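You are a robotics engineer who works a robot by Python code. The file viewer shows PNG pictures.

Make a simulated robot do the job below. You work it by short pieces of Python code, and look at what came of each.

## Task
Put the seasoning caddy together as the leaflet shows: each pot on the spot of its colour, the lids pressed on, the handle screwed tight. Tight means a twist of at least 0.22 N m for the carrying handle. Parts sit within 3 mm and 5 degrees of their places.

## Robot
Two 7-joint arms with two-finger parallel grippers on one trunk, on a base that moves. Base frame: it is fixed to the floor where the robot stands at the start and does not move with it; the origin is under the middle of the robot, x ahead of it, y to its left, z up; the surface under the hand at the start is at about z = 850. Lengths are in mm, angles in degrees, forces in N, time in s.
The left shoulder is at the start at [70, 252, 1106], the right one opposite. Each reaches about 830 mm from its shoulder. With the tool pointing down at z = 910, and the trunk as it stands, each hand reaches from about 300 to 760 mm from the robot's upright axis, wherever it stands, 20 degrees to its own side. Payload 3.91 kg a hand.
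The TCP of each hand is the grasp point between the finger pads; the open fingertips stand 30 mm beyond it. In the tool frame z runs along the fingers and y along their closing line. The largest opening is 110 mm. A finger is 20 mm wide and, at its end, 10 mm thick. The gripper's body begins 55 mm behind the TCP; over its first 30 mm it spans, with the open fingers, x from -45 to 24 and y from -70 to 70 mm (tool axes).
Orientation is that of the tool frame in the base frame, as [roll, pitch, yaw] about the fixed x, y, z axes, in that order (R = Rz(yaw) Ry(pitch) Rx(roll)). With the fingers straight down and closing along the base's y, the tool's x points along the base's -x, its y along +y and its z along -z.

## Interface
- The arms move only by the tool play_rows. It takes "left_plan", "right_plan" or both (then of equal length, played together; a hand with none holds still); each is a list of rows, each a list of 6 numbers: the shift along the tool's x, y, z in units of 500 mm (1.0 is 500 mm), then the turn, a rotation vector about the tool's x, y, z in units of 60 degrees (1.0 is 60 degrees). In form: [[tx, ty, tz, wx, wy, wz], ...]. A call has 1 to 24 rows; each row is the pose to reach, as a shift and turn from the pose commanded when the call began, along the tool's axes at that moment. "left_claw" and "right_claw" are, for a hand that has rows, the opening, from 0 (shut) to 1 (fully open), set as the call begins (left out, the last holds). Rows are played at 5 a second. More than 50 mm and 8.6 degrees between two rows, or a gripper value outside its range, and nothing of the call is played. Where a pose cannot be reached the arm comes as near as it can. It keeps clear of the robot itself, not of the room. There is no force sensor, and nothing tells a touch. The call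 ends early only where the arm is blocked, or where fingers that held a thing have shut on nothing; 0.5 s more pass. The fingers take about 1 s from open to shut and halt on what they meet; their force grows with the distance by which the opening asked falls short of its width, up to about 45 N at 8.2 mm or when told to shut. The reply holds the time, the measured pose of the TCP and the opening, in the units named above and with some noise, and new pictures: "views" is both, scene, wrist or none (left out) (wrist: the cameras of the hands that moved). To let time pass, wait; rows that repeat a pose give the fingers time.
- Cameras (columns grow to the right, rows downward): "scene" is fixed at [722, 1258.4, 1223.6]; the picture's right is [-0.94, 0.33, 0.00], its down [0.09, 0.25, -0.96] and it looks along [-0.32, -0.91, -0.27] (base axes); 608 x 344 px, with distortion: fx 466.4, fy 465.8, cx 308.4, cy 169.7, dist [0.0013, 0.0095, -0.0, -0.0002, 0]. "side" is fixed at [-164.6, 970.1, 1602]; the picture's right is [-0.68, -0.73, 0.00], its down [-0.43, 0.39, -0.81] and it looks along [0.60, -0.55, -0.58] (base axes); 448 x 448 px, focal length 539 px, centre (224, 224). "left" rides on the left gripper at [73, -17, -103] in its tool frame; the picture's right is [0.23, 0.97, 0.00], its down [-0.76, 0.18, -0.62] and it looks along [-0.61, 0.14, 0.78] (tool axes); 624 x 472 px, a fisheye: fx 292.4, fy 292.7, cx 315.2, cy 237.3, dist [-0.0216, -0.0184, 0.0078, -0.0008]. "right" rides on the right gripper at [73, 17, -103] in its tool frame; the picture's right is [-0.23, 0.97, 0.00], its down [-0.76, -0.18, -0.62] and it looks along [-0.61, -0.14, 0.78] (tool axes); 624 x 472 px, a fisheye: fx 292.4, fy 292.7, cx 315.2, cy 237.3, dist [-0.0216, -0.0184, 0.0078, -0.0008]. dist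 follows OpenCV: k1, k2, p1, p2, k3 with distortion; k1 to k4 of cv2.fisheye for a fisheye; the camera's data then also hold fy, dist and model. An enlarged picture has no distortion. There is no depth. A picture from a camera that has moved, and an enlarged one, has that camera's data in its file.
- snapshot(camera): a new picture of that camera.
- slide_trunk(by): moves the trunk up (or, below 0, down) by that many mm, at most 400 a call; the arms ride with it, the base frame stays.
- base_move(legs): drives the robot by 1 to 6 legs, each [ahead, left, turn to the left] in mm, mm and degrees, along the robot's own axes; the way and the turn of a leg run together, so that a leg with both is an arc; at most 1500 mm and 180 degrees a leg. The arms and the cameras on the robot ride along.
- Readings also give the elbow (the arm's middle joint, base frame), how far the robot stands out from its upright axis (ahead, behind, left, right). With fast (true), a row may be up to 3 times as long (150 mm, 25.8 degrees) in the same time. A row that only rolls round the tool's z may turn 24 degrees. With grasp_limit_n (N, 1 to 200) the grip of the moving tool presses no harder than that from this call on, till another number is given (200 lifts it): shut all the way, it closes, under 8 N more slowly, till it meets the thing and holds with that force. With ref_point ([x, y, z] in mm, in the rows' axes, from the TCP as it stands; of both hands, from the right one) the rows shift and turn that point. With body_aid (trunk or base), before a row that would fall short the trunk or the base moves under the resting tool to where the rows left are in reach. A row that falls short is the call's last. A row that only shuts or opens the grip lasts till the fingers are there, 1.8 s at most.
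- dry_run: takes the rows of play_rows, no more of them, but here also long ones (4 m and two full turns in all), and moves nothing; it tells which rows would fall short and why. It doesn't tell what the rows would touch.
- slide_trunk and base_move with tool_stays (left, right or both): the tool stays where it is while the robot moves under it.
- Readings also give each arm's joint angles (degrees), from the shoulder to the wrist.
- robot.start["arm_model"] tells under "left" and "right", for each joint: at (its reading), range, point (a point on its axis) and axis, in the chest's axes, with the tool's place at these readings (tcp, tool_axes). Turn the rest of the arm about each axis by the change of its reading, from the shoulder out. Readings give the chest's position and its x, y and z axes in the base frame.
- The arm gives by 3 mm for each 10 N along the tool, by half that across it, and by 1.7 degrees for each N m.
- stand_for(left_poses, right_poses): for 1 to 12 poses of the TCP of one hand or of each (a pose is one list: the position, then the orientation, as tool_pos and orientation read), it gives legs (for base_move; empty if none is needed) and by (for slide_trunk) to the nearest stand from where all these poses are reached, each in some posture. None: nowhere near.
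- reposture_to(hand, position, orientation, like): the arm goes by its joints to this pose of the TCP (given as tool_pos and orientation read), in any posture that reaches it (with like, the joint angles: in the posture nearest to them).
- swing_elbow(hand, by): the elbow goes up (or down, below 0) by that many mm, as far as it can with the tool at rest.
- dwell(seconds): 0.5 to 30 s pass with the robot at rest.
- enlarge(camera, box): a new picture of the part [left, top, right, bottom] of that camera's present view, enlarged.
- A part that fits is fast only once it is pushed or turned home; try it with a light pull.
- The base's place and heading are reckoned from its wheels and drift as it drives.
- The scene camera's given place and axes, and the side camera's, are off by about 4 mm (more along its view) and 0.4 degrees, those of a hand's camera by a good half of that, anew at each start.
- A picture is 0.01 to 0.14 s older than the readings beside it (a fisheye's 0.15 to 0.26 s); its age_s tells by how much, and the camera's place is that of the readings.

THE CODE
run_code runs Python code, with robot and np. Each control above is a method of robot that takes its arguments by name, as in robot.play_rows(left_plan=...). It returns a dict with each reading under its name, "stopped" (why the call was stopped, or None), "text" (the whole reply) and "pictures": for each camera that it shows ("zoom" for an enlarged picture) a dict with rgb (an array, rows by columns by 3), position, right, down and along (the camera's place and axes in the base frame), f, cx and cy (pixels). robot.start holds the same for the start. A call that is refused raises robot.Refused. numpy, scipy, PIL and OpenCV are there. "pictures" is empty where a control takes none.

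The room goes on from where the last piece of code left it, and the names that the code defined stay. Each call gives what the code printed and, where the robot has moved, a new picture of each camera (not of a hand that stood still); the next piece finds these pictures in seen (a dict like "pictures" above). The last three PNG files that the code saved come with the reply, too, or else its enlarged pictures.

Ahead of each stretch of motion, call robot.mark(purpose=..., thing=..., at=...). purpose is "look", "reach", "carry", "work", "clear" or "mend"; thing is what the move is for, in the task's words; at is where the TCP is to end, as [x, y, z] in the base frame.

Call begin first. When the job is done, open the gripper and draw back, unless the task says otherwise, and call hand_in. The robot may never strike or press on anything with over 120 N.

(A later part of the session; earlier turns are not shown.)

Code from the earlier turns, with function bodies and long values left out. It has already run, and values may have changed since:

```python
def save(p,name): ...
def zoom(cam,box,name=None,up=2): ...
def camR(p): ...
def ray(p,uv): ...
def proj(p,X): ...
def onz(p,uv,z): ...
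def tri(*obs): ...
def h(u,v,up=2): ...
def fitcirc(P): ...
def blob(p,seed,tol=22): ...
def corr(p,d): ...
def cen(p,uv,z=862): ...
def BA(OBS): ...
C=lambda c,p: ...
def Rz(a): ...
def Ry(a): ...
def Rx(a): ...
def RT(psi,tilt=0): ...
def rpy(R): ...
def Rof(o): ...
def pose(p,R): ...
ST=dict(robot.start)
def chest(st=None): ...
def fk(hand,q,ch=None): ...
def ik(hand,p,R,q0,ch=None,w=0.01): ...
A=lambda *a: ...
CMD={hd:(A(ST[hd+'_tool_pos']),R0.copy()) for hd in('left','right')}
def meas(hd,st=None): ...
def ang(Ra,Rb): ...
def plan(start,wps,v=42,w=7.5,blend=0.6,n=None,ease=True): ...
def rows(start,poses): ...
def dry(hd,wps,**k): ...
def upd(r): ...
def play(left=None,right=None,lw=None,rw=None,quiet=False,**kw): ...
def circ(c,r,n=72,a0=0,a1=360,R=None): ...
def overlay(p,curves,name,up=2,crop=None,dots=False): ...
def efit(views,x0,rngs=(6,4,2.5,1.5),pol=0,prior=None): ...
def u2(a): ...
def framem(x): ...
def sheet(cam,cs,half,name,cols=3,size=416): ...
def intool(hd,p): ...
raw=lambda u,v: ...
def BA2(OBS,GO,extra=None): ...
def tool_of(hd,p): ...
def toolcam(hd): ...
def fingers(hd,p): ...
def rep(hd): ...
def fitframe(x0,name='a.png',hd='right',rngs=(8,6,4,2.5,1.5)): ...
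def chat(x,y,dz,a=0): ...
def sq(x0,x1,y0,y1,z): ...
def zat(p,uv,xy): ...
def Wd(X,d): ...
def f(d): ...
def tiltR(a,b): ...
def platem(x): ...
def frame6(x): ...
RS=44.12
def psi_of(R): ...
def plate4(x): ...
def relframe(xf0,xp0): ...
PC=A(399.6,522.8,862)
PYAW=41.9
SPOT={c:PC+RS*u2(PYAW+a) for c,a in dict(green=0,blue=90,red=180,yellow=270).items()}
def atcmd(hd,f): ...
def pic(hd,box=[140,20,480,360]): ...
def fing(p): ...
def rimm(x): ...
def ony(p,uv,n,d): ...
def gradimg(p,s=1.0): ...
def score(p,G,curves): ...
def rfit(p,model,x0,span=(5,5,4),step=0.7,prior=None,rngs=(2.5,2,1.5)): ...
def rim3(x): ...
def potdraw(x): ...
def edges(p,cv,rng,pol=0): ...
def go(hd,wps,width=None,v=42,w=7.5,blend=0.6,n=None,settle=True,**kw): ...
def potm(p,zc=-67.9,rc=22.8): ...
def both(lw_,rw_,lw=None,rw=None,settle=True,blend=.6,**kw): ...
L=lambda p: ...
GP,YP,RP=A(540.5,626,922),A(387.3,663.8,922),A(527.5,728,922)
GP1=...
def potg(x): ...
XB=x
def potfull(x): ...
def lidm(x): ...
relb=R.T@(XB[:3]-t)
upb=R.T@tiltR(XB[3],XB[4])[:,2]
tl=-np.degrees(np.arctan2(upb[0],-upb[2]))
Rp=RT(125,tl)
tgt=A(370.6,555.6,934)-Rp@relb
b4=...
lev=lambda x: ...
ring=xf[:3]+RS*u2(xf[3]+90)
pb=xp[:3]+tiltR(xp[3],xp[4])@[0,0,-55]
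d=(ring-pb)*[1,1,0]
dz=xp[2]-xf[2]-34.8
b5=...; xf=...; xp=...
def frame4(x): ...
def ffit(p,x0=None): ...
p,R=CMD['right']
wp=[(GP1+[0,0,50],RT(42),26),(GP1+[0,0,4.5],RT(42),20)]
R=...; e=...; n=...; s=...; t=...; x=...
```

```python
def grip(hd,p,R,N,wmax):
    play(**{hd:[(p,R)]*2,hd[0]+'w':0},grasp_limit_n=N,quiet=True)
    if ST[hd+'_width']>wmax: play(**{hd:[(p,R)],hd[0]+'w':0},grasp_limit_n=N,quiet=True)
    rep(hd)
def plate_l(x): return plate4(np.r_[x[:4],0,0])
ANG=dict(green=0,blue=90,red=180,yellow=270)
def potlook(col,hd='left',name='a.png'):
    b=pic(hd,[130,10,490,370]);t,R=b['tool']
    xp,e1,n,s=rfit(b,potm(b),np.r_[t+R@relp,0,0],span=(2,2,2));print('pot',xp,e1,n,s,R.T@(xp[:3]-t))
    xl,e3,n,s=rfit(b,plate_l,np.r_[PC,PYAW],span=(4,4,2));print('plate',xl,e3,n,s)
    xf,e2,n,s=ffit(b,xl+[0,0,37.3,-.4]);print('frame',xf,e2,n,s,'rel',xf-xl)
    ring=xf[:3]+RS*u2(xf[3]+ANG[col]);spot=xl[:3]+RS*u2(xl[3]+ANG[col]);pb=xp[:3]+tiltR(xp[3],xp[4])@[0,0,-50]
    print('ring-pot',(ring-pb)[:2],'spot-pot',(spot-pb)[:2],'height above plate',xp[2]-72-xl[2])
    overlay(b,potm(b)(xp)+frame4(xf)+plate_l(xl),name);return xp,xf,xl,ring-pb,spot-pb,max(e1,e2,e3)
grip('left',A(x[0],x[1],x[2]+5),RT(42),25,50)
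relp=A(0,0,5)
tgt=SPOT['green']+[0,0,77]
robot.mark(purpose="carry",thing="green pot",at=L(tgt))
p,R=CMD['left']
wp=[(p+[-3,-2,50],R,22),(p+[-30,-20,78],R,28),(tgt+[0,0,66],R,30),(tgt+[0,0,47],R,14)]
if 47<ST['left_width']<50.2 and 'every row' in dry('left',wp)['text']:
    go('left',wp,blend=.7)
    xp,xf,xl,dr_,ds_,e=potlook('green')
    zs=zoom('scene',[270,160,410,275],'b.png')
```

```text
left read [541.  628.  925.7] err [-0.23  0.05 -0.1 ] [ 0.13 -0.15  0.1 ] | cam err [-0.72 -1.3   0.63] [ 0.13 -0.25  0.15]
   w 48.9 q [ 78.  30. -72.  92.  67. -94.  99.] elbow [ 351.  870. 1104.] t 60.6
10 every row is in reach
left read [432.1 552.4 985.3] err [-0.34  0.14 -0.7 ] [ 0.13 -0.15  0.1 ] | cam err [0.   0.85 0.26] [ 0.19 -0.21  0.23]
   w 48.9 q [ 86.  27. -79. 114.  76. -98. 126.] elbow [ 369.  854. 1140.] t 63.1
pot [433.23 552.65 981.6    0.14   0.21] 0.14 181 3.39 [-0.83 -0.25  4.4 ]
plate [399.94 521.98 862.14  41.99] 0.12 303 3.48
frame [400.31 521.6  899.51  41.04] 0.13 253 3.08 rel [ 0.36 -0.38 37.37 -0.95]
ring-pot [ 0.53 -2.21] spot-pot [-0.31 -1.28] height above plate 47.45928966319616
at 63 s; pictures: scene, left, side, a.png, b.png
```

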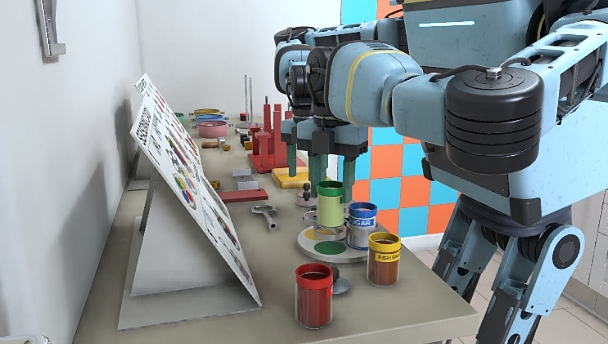

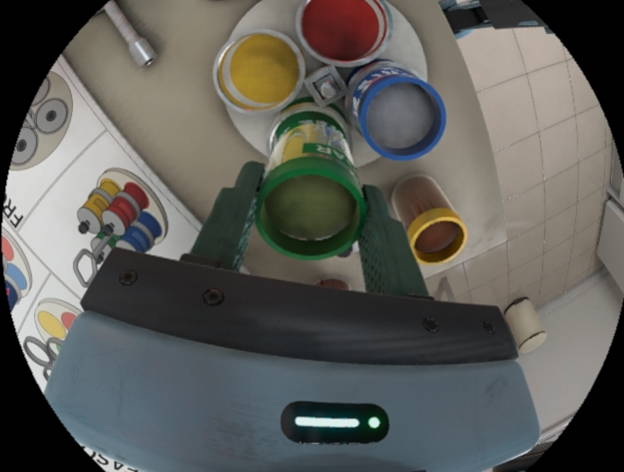

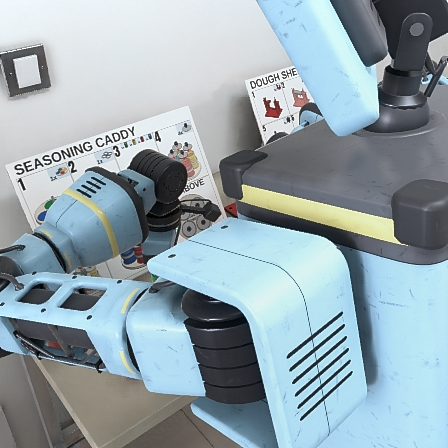

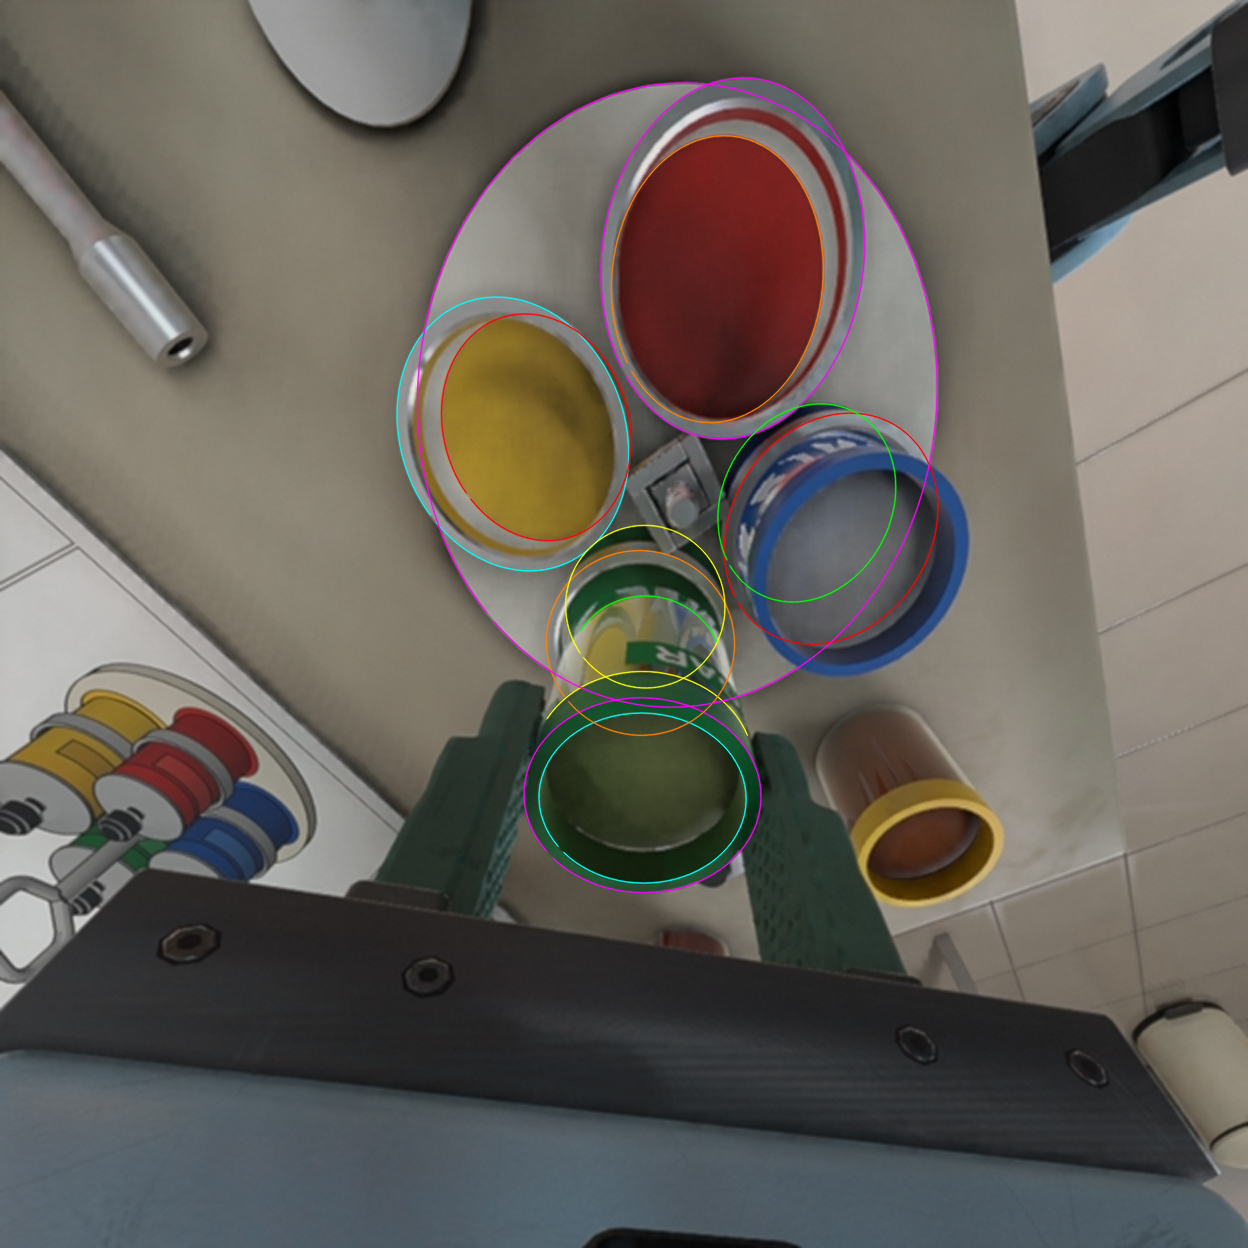

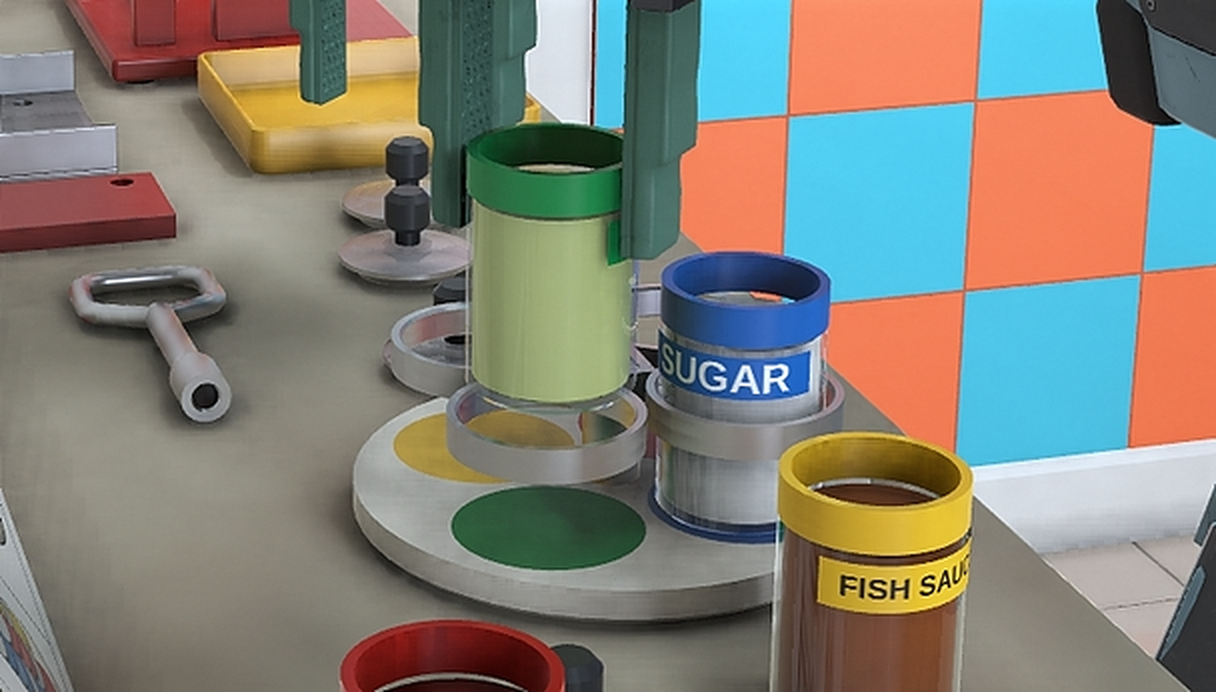

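```python
def lower_pot(col,xp,xl,dr_,ds_,hd='left'):
    p,R=CMD[hd];d1=(0.65*dr_+0.35*ds_)*[1,1,0];d2=ds_*[1,1,0];dz=xp[2]-72-xl[2]
    go(hd,[(p+d1+[0,0,-4.5],R,5),(p+d1+[0,0,-17],R,8),(p+d2+[0,0,-dz+6],R,15),(p+d2+[0,0,-dz-.4],R,6)],blend=.4)
    return potlook(col,hd)
xp,xf,xl,dr_,ds_,e=lower_pot('green',xp,xl,dr_,ds_)
if abs(xp[2]-72-xl[2])<1.0 and np.hypot(*ds_[:2])<1.6:
    p,R=CMD['left']
    robot.mark(purpose="clear",thing="green pot",at=L(p+[0,0,50]))
    play(left=[CMD['left']],lw=70,grasp_limit_n=200,quiet=True)
    robot.mark(purpose="reach",thing="yellow pot",at=L(YP+[0,0,5]))
    wp=[(p+[0,0,52],R,24),(YP+[10,-30,72],RT(10),30),(YP+[0,0,55],RT(0),25),(YP+[0,0,42],RT(0),15)]
    if 'every row' in dry('left',wp)['text']:
        go('left',wp,blend=.5)
        y1=pic('left');t,R=y1['tool'];x,e,n,s=rfit(y1,rim3,YP);print(x,e,n,s,R.T@(x-t));overlay(y1,potm(y1)(np.r_[x,0,0])+fing(y1),'b.png')
```

```text
left read [433.7 550.3 937.8] err [ 1.58 -0.68 -0.34] [ 0.21 -0.08  0.1 ] | cam err [1.25 0.3  0.25] [ 0.11 -0.23  0.23]
   w 48.9 q [ 81.  27. -82. 111.  70. -95. 124.] elbow [ 361.  850. 1116.] t 64.8
pot [432.8  551.26 933.98  -0.24   0.25] 0.19 180 3.3 [-0.68 -0.25  4.16]
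plate [398.92 522.72 861.36  42.05] 0.15 282 3.1
frame [399.37 522.33 898.71  41.1 ] 0.12 256 3.01 rel [ 0.45 -0.39 37.35 -0.96]
ring-pot [0.03 0.28] spot-pot [-0.9   1.22] height above plate 0.6224916488091594
10 every row is in reach
left read [385.8 663.8 964.8] err [-1.5  0.   0.8] [-0.1 -0.1  0.2] | cam err [-2.48  0.32 -0.19] [-0.06 -0.1   0.18]
   w 70.0 q [ 82.  50. -81. 130.  74. -93.  79.] elbow [ 298.  960. 1149.] t 68.3
[389.21 664.2  921.4 ] 0.09 142 4.5 [-1.84  0.46 42.6 ]
at 68 s; pictures: scene, left, side, a.png, b.png
```

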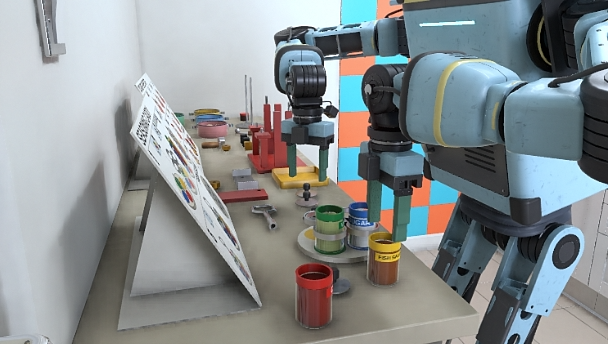

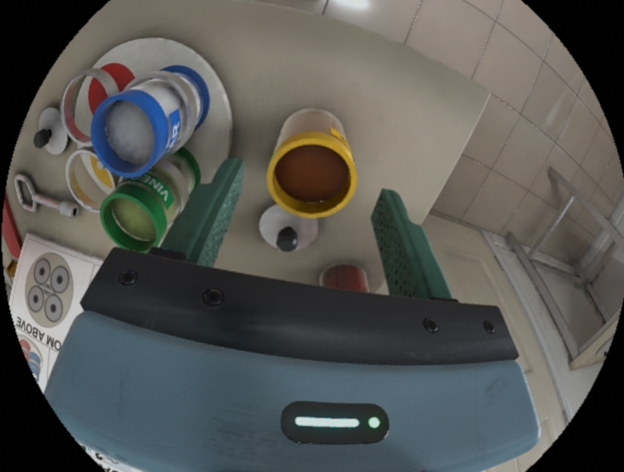

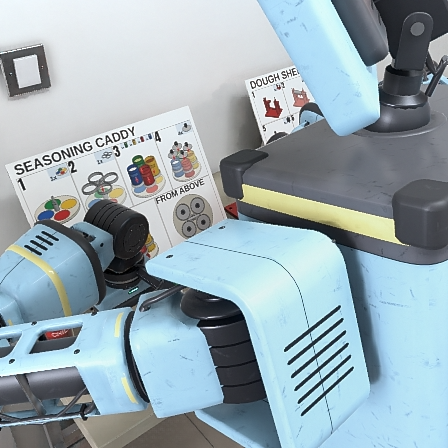

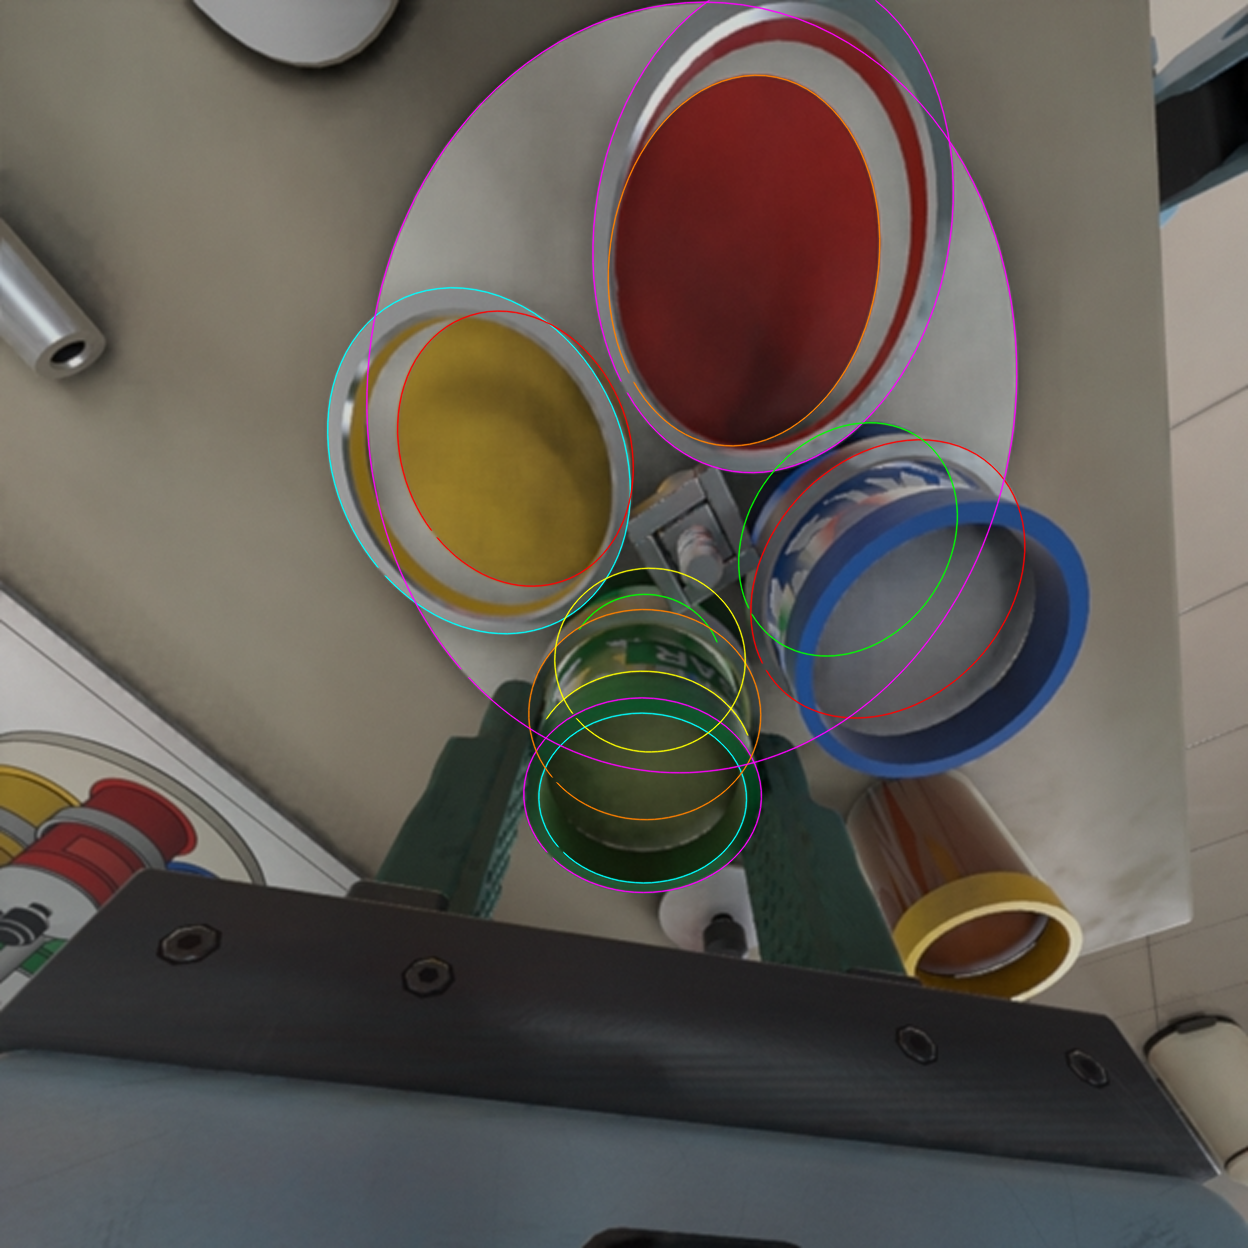

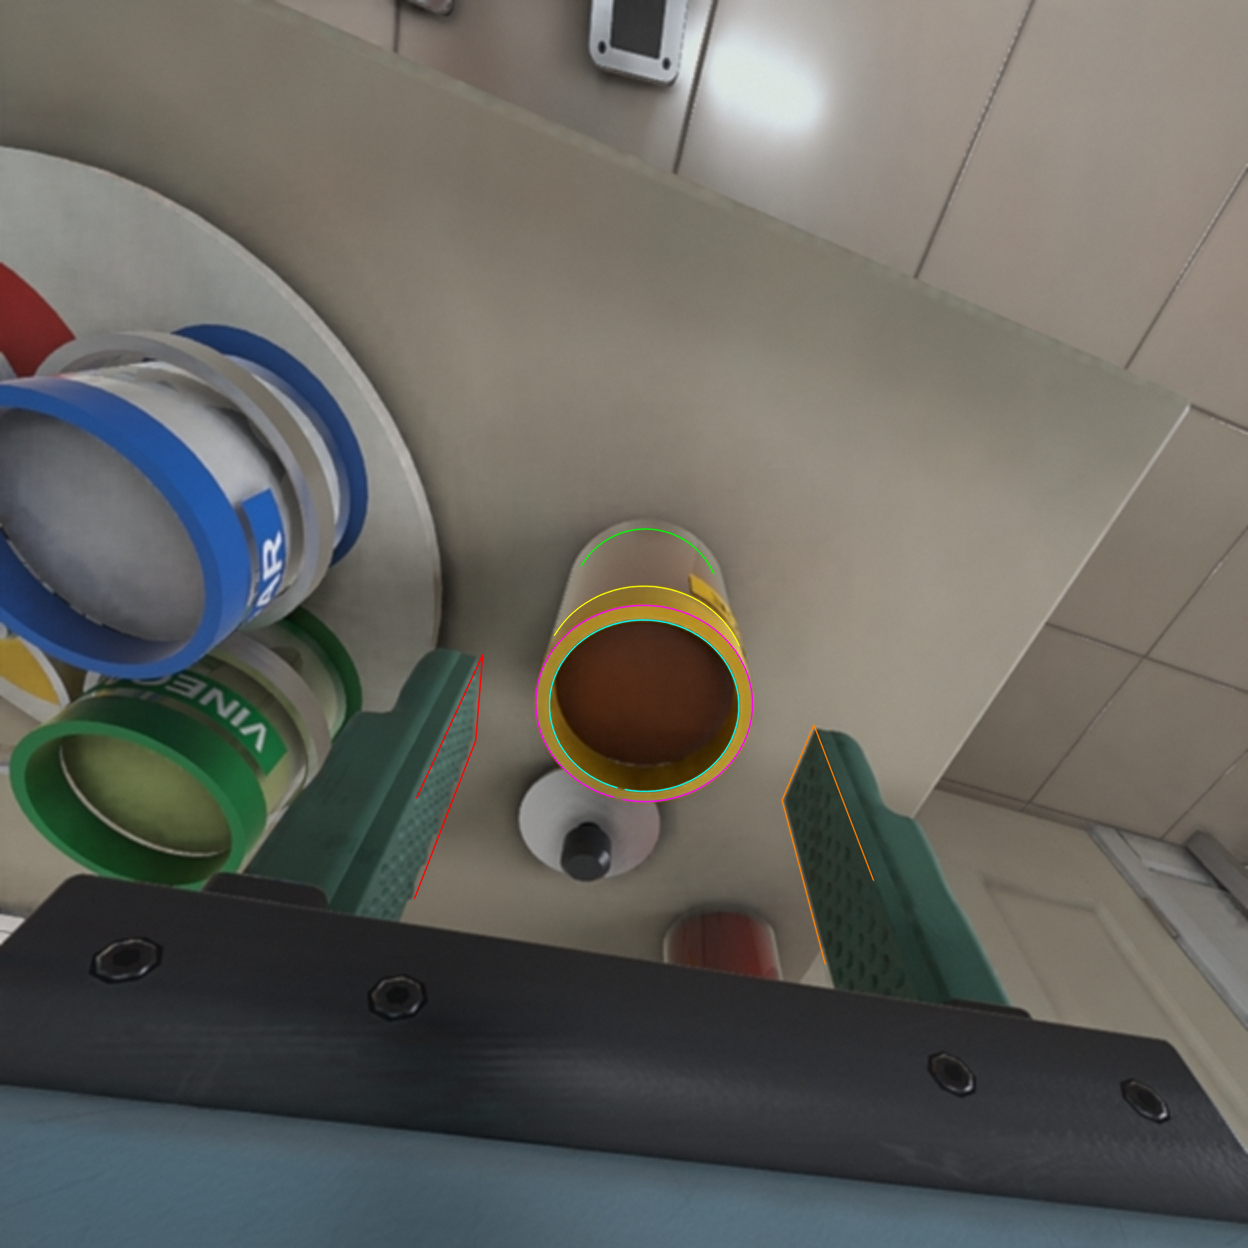

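```python
def take_pot(x,psi,name='a.png'):
    go('left',[(x+[0,0,30],RT(psi),16),(x+[0,0,5],RT(psi),18)],blend=.45,quiet=True)
    b=pic('left');t,R=b['tool'];x2,e,n,s=rfit(b,rim3,x);print(x2,e,n,s,R.T@(x2-t));overlay(b,potm(b)(np.r_[x2,0,0])+fing(b),name)
    if e>0.3 or s<2.8 or np.linalg.norm(x2-x)>4: raise RuntimeError('pot not where expected')
    grip('left',x2+[0,0,5],RT(psi),25,50)
    if not 47<ST['left_width']<50.2: raise RuntimeError('odd width')
take_pot(x,0)
tgt=SPOT['yellow']+[0,0,77];Rp=RT(-48)
robot.mark(purpose="carry",thing="yellow pot",at=L(tgt))
p,R=CMD['left']
wp=[(p+[0,0,70],R,24),(p+[5,-22,106],RT(-8),28),(tgt+[0,5,96],Rp,32),(tgt+[0,0,80],Rp,16),(tgt+[0,0,47],Rp,16)]
if 'every row' in dry('left',wp)['text']:
    go('left',wp,blend=.6)
    xp,xf,xl,dr_,ds_,e=potlook('yellow')
    zs=zoom('scene',[270,140,410,275],'b.png')
```

```text
[387.82 662.94 921.26] 0.07 140 4.31 [ 1.4  -1.25  5.14]
left read [387.7 663.5 927.8] err [-0.12  0.56  1.54] [-0.1 -0.1  0.3] | cam err [-1.13  2.21 -0.84] [-0.09 -0.27  0.32]
   w 49.9 q [ 78.  49. -84. 127.  68. -89.  78.] elbow [ 294.  957. 1128.] t 70.3
14 every row is in reach
left read [428.1 489.9 987.6] err [-0.96 -0.06  1.6 ] [-0.07  0.07  0.1 ] | cam err [-1.63  0.93  1.71] [ 0.05 -0.04  0.21]
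   w 49.2 q [ 90.  17. -85. 107.  78. -95.  41.] elbow [ 395.  799. 1159.] t 74.1
pot [429.09 489.42 980.76   0.33   0.  ] 0.09 189 4.13 [-0.42 -0.34  5.24]
plate [400.98 522.07 862.6   41.98] 0.16 262 3.15
frame [401.28 521.76 899.92  41.08] 0.17 223 2.93 rel [ 0.31 -0.31 37.32 -0.91]
ring-pot [ 1.19 -1.2 ] spot-pot [ 1.4  -0.43] height above plate 46.163678358136394
at 74 s; pictures: scene, left, side, a.png, b.png
```

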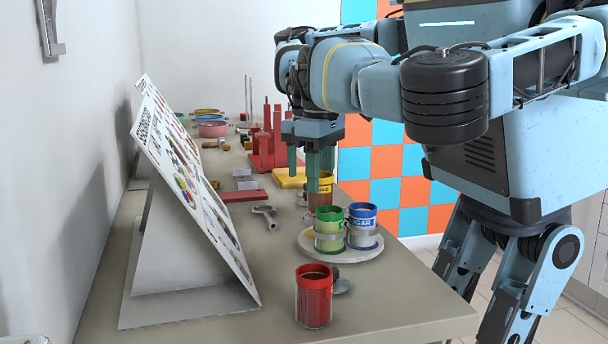

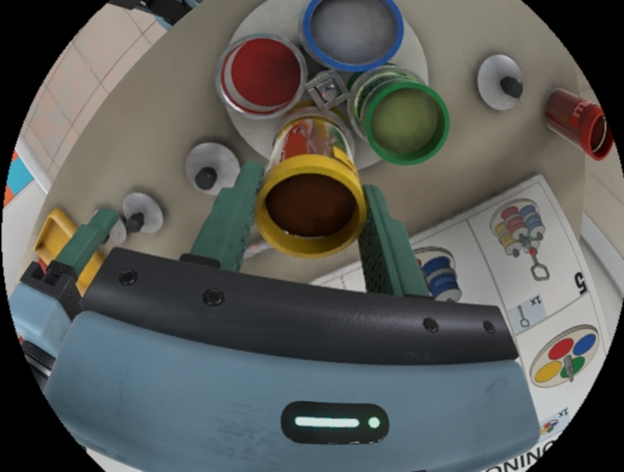

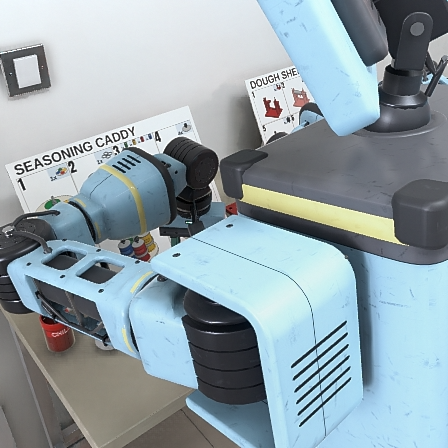

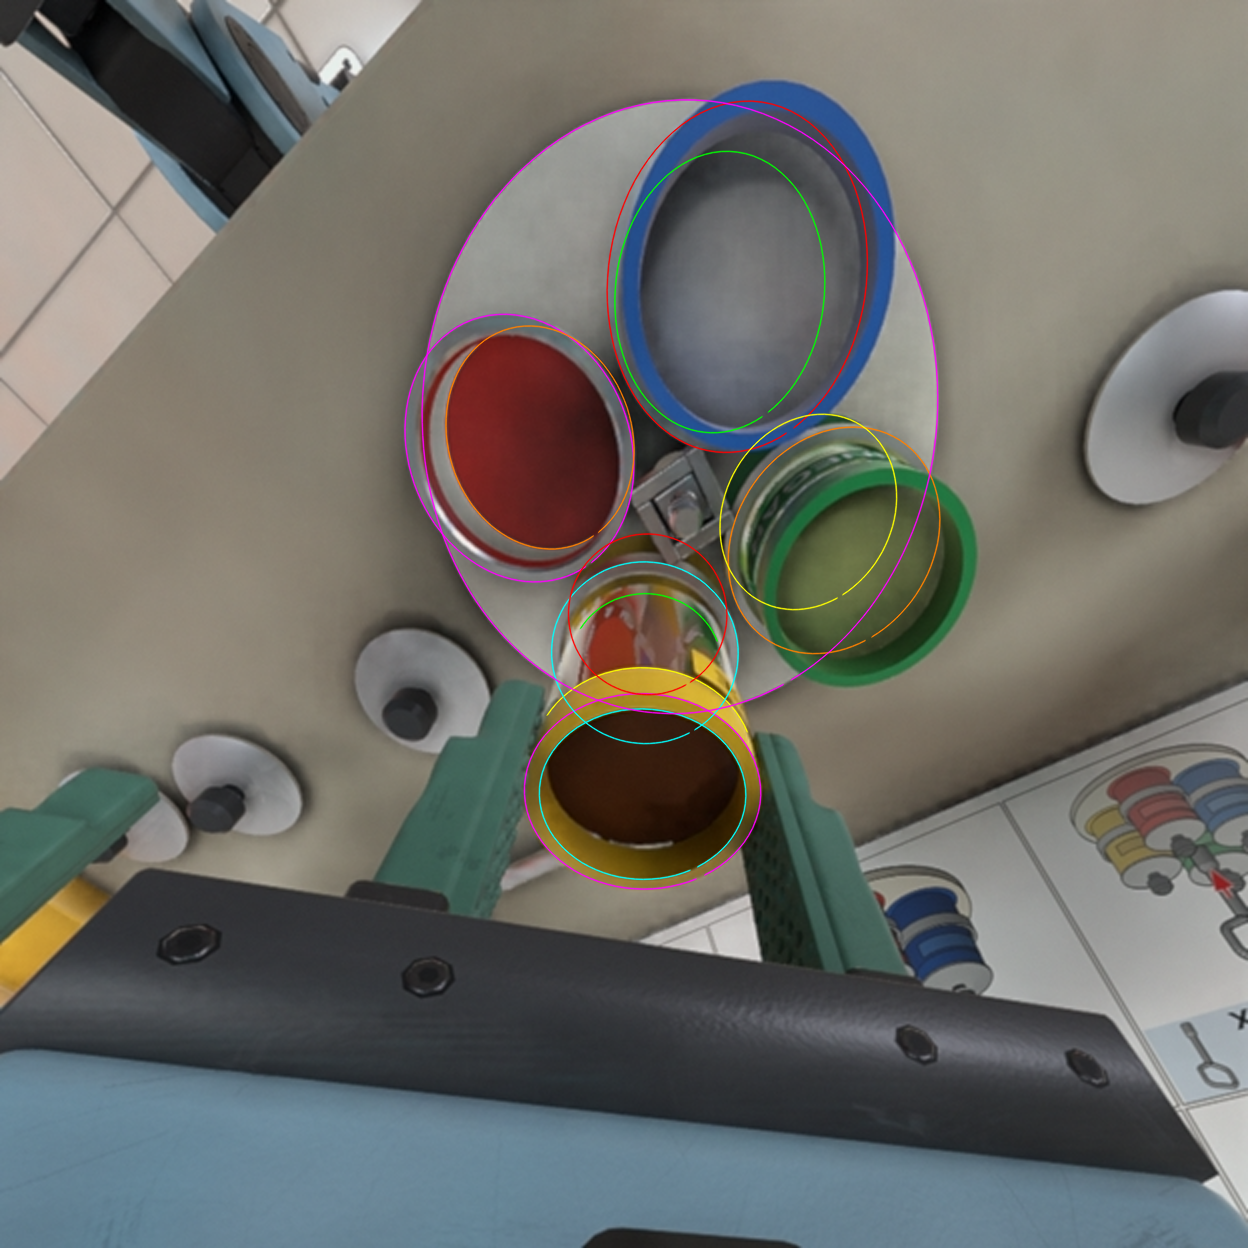

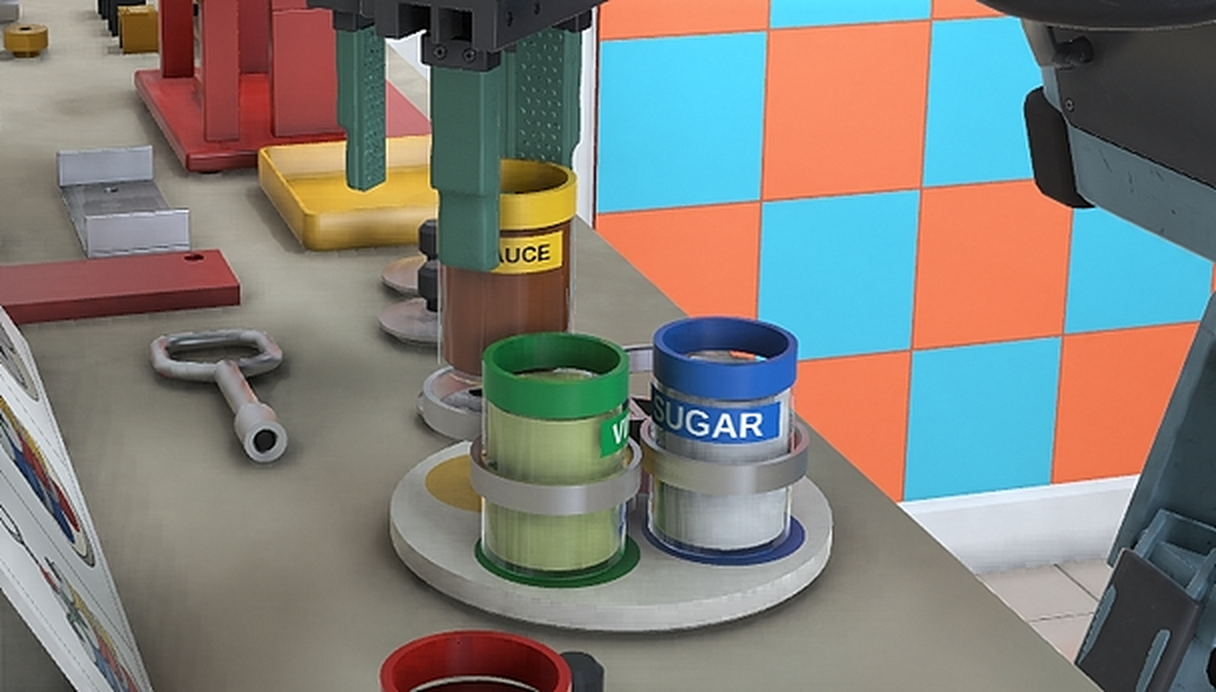

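```python
xp,xf,xl,dr_,ds_,e=lower_pot('yellow',xp,xl-[0,0,.4,0],dr_+[-.3,.3,0],ds_+[-.5,.4,0])
if abs(xp[2]-72-xl[2])<1.1 and np.hypot(*ds_[:2])<1.7:
    p,R=CMD['left']
    robot.mark(purpose="clear",thing="yellow pot",at=L(p+[0,0,50]))
    play(left=[CMD['left']],lw=70,grasp_limit_n=200,quiet=True)
    robot.mark(purpose="reach",thing="red pot",at=L(RP+[0,0,5]))
    wp=[(p+[0,0,54],R,24),(RP+[-12,-30,72],RT(-85),40),(RP+[0,0,56],RT(-90),25),(RP+[0,0,42],RT(-90),15)]
    if 'every row' in dry('left',wp)['text']:
        go('left',wp,blend=.5)
        y1=pic('left');t,R=y1['tool'];x,e,n,s=rfit(y1,rim3,RP);print(x,e,n,s,R.T@(x-t));overlay(y1,potm(y1)(np.r_[x,0,0])+fing(y1),'b.png')
```

```text
left read [430.5 491.2 939.6] err [0.53 1.27 0.56] [-0.13  0.15  0.1 ] | cam err [0.84 1.11 1.28] [-0.07  0.03  0.07]
   w 49.2 q [ 86.  17. -88. 105.  73. -91.  39.] elbow [ 389.  796. 1134.] t 75.8
pot [429.94 489.43 933.94   0.14   0.28] 0.12 175 3.8 [-0.35 -0.35  5.1 ]
plate [399.55 522.06 861.4   41.88] 0.16 213 2.51
frame [400.11 521.89 898.79  41.77] 0.14 199 2.65 rel [ 0.55 -0.17 37.39 -0.1 ]
ring-pot [-0.2  -0.56] spot-pot [-0.69 -0.34] height above plate 0.5357028178465271
12 every row is in reach
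left read [528.2 728.6 962.5] err [ 0.7  0.6 -1.5] [0.1 0.  0.2] | cam err [ 0.27  2.02 -1.94] [-0.05 -0.01  0.35]
   w 70.0 q [ 90.  48. -85. 100.  80. -86. -38.] elbow [ 318.  951. 1173.] t 79.3
[528.42 728.92 922.03] 0.07 144 4.29 [ 0.9   0.92 41.97]
at 79 s; pictures: scene, left, side, a.png, b.png
```

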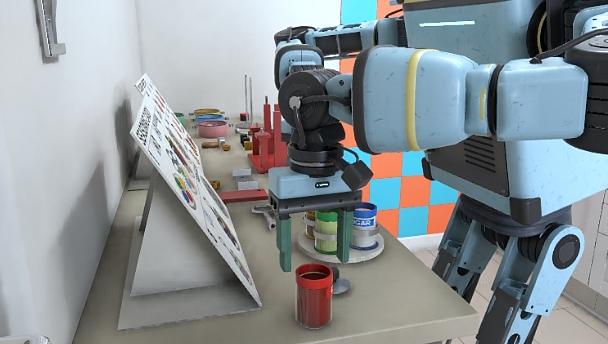

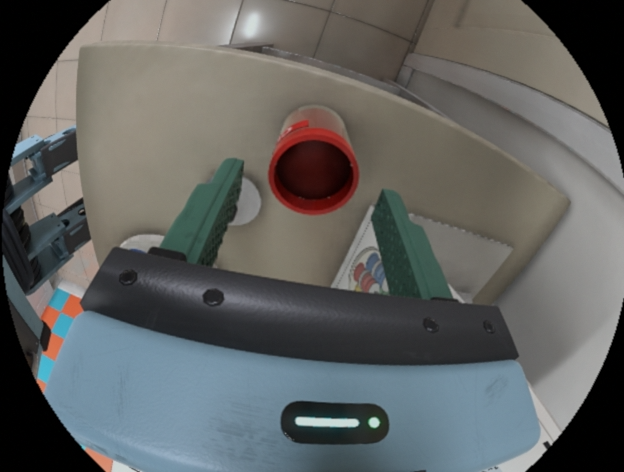

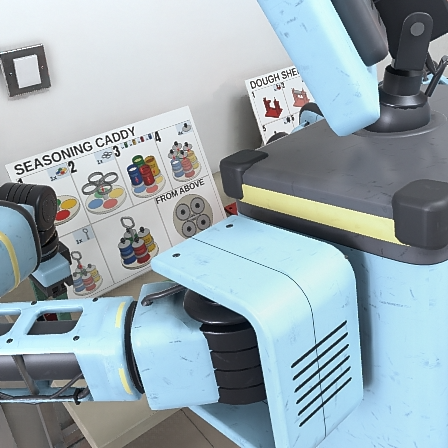

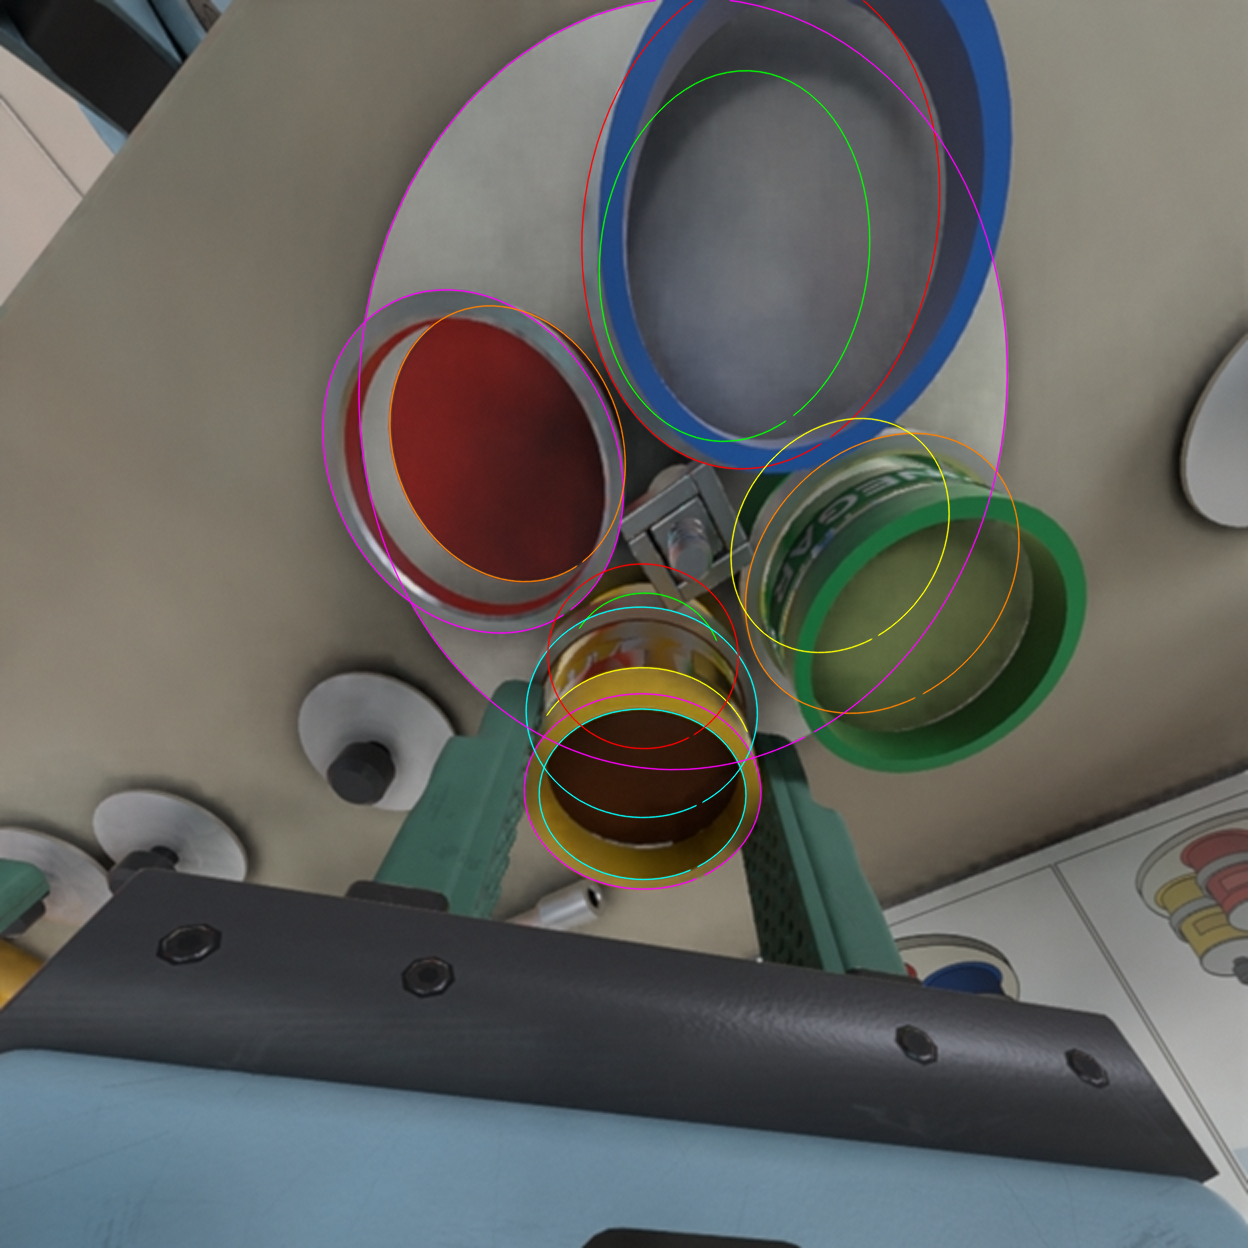

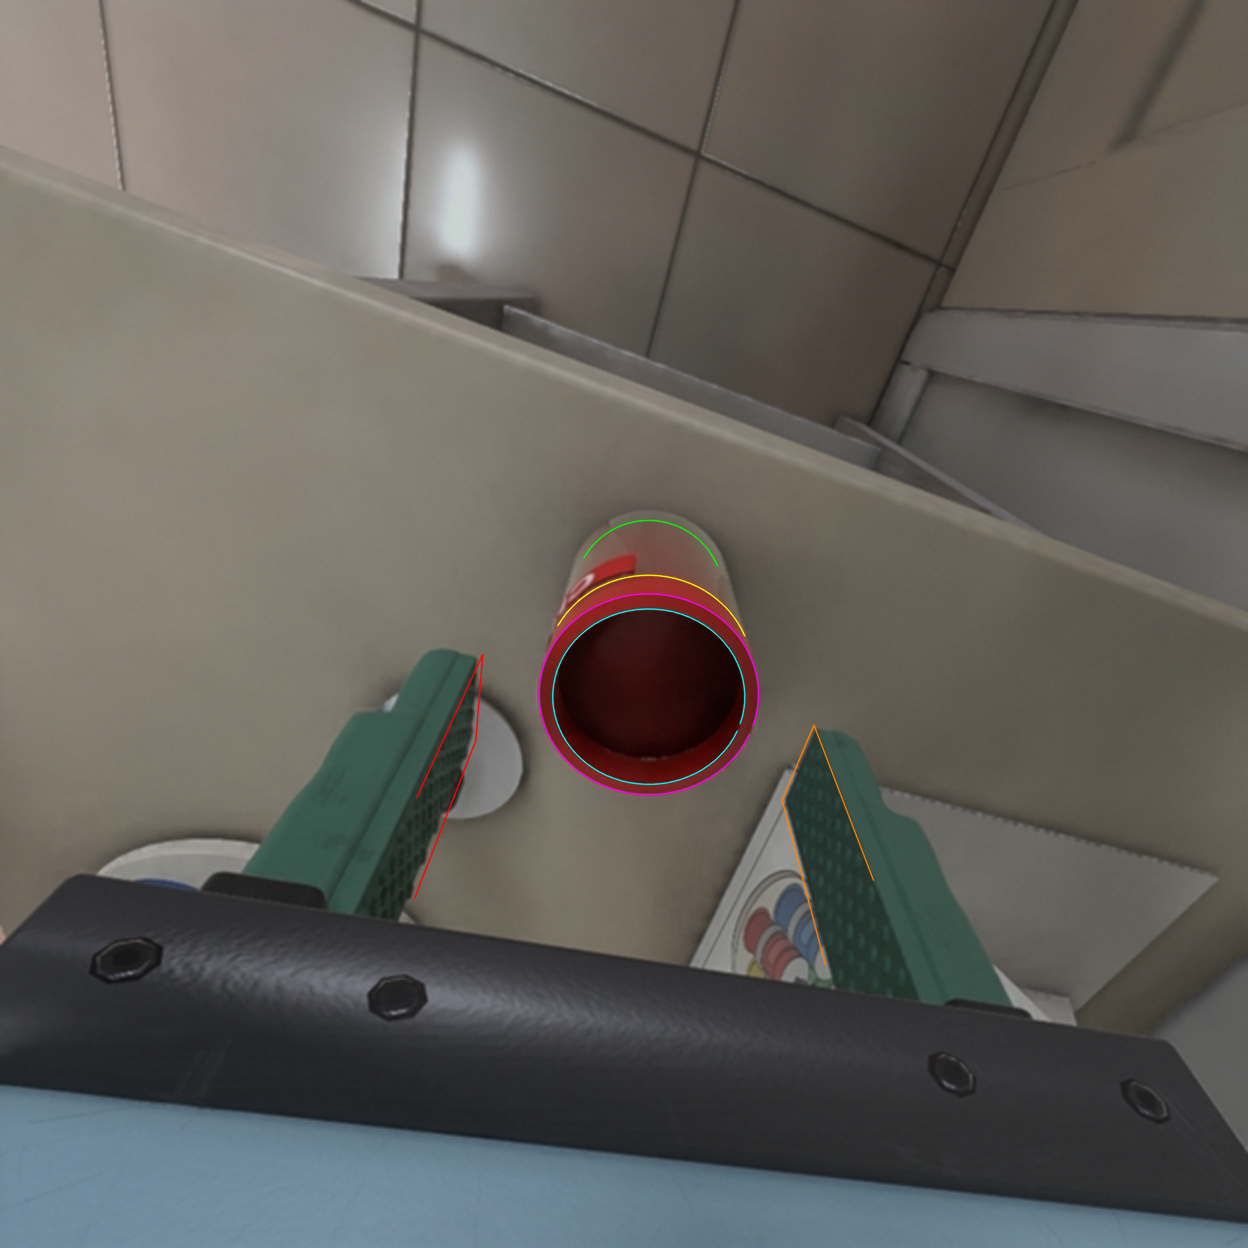

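```python
take_pot(x,-90)
tgt=SPOT['red']+[0,-.7,77];Rp=RT(-138)
robot.mark(purpose="carry",thing="red pot",at=L(tgt))
p,R=CMD['left']
wp=[(p+[-4,-5,45],R,22),(p+[-60,-85,108],RT(-108),34),(tgt+[3,3,96],Rp,34),(tgt+[0,0,80],Rp,16),(tgt+[0,0,47],Rp,16)]
if 'every row' in dry('left',wp)['text']:
    go('left',wp,blend=.6)
    xp,xf,xl,dr_,ds_,e=potlook('red')
    zs=zoom('scene',[270,140,410,275],'b.png')
```

```text
[529.11 728.79 921.04] 0.07 144 4.22 [-0.14  0.68  5.99]
left read [529.3 729.5 926.1] err [0.19 0.71 0.06] [-0.  -0.1 -0.2] | cam err [-0.99  1.03  0.64] [-0.04 -0.07 -0.01]
   w 50.0 q [ 87.  46. -86.  97.  77. -83. -39.] elbow [ 316.  946. 1160.] t 81.3
15 every row is in reach
left read [366.7 491.1 985.2] err [-0.06 -1.54 -0.8 ] [0.22 0.06 0.  ] | cam err [-0.23  0.58 -0.29] [0.18 0.   0.14]
   w 49.7 q [ 93.  18. -90. 119.  79. -93. -37.] elbow [ 396.  800. 1169.] t 85.0
pot [367.14 493.41 981.51   0.63  -0.36] 0.14 182 4.03 [ 0.79 -0.31  4.49]
plate [399.34 523.36 862.7   41.93] 0.27 210 2.56
frame [396.6  521.24 903.32  41.35] 0.6 157 2.71 rel [-2.75 -2.12 40.63 -0.59]
ring-pot [-3.97 -1.87] spot-pot [-0.93 -0.09] height above plate 46.817087403679125
at 85 s; pictures: scene, left, side, a.png, b.png
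```

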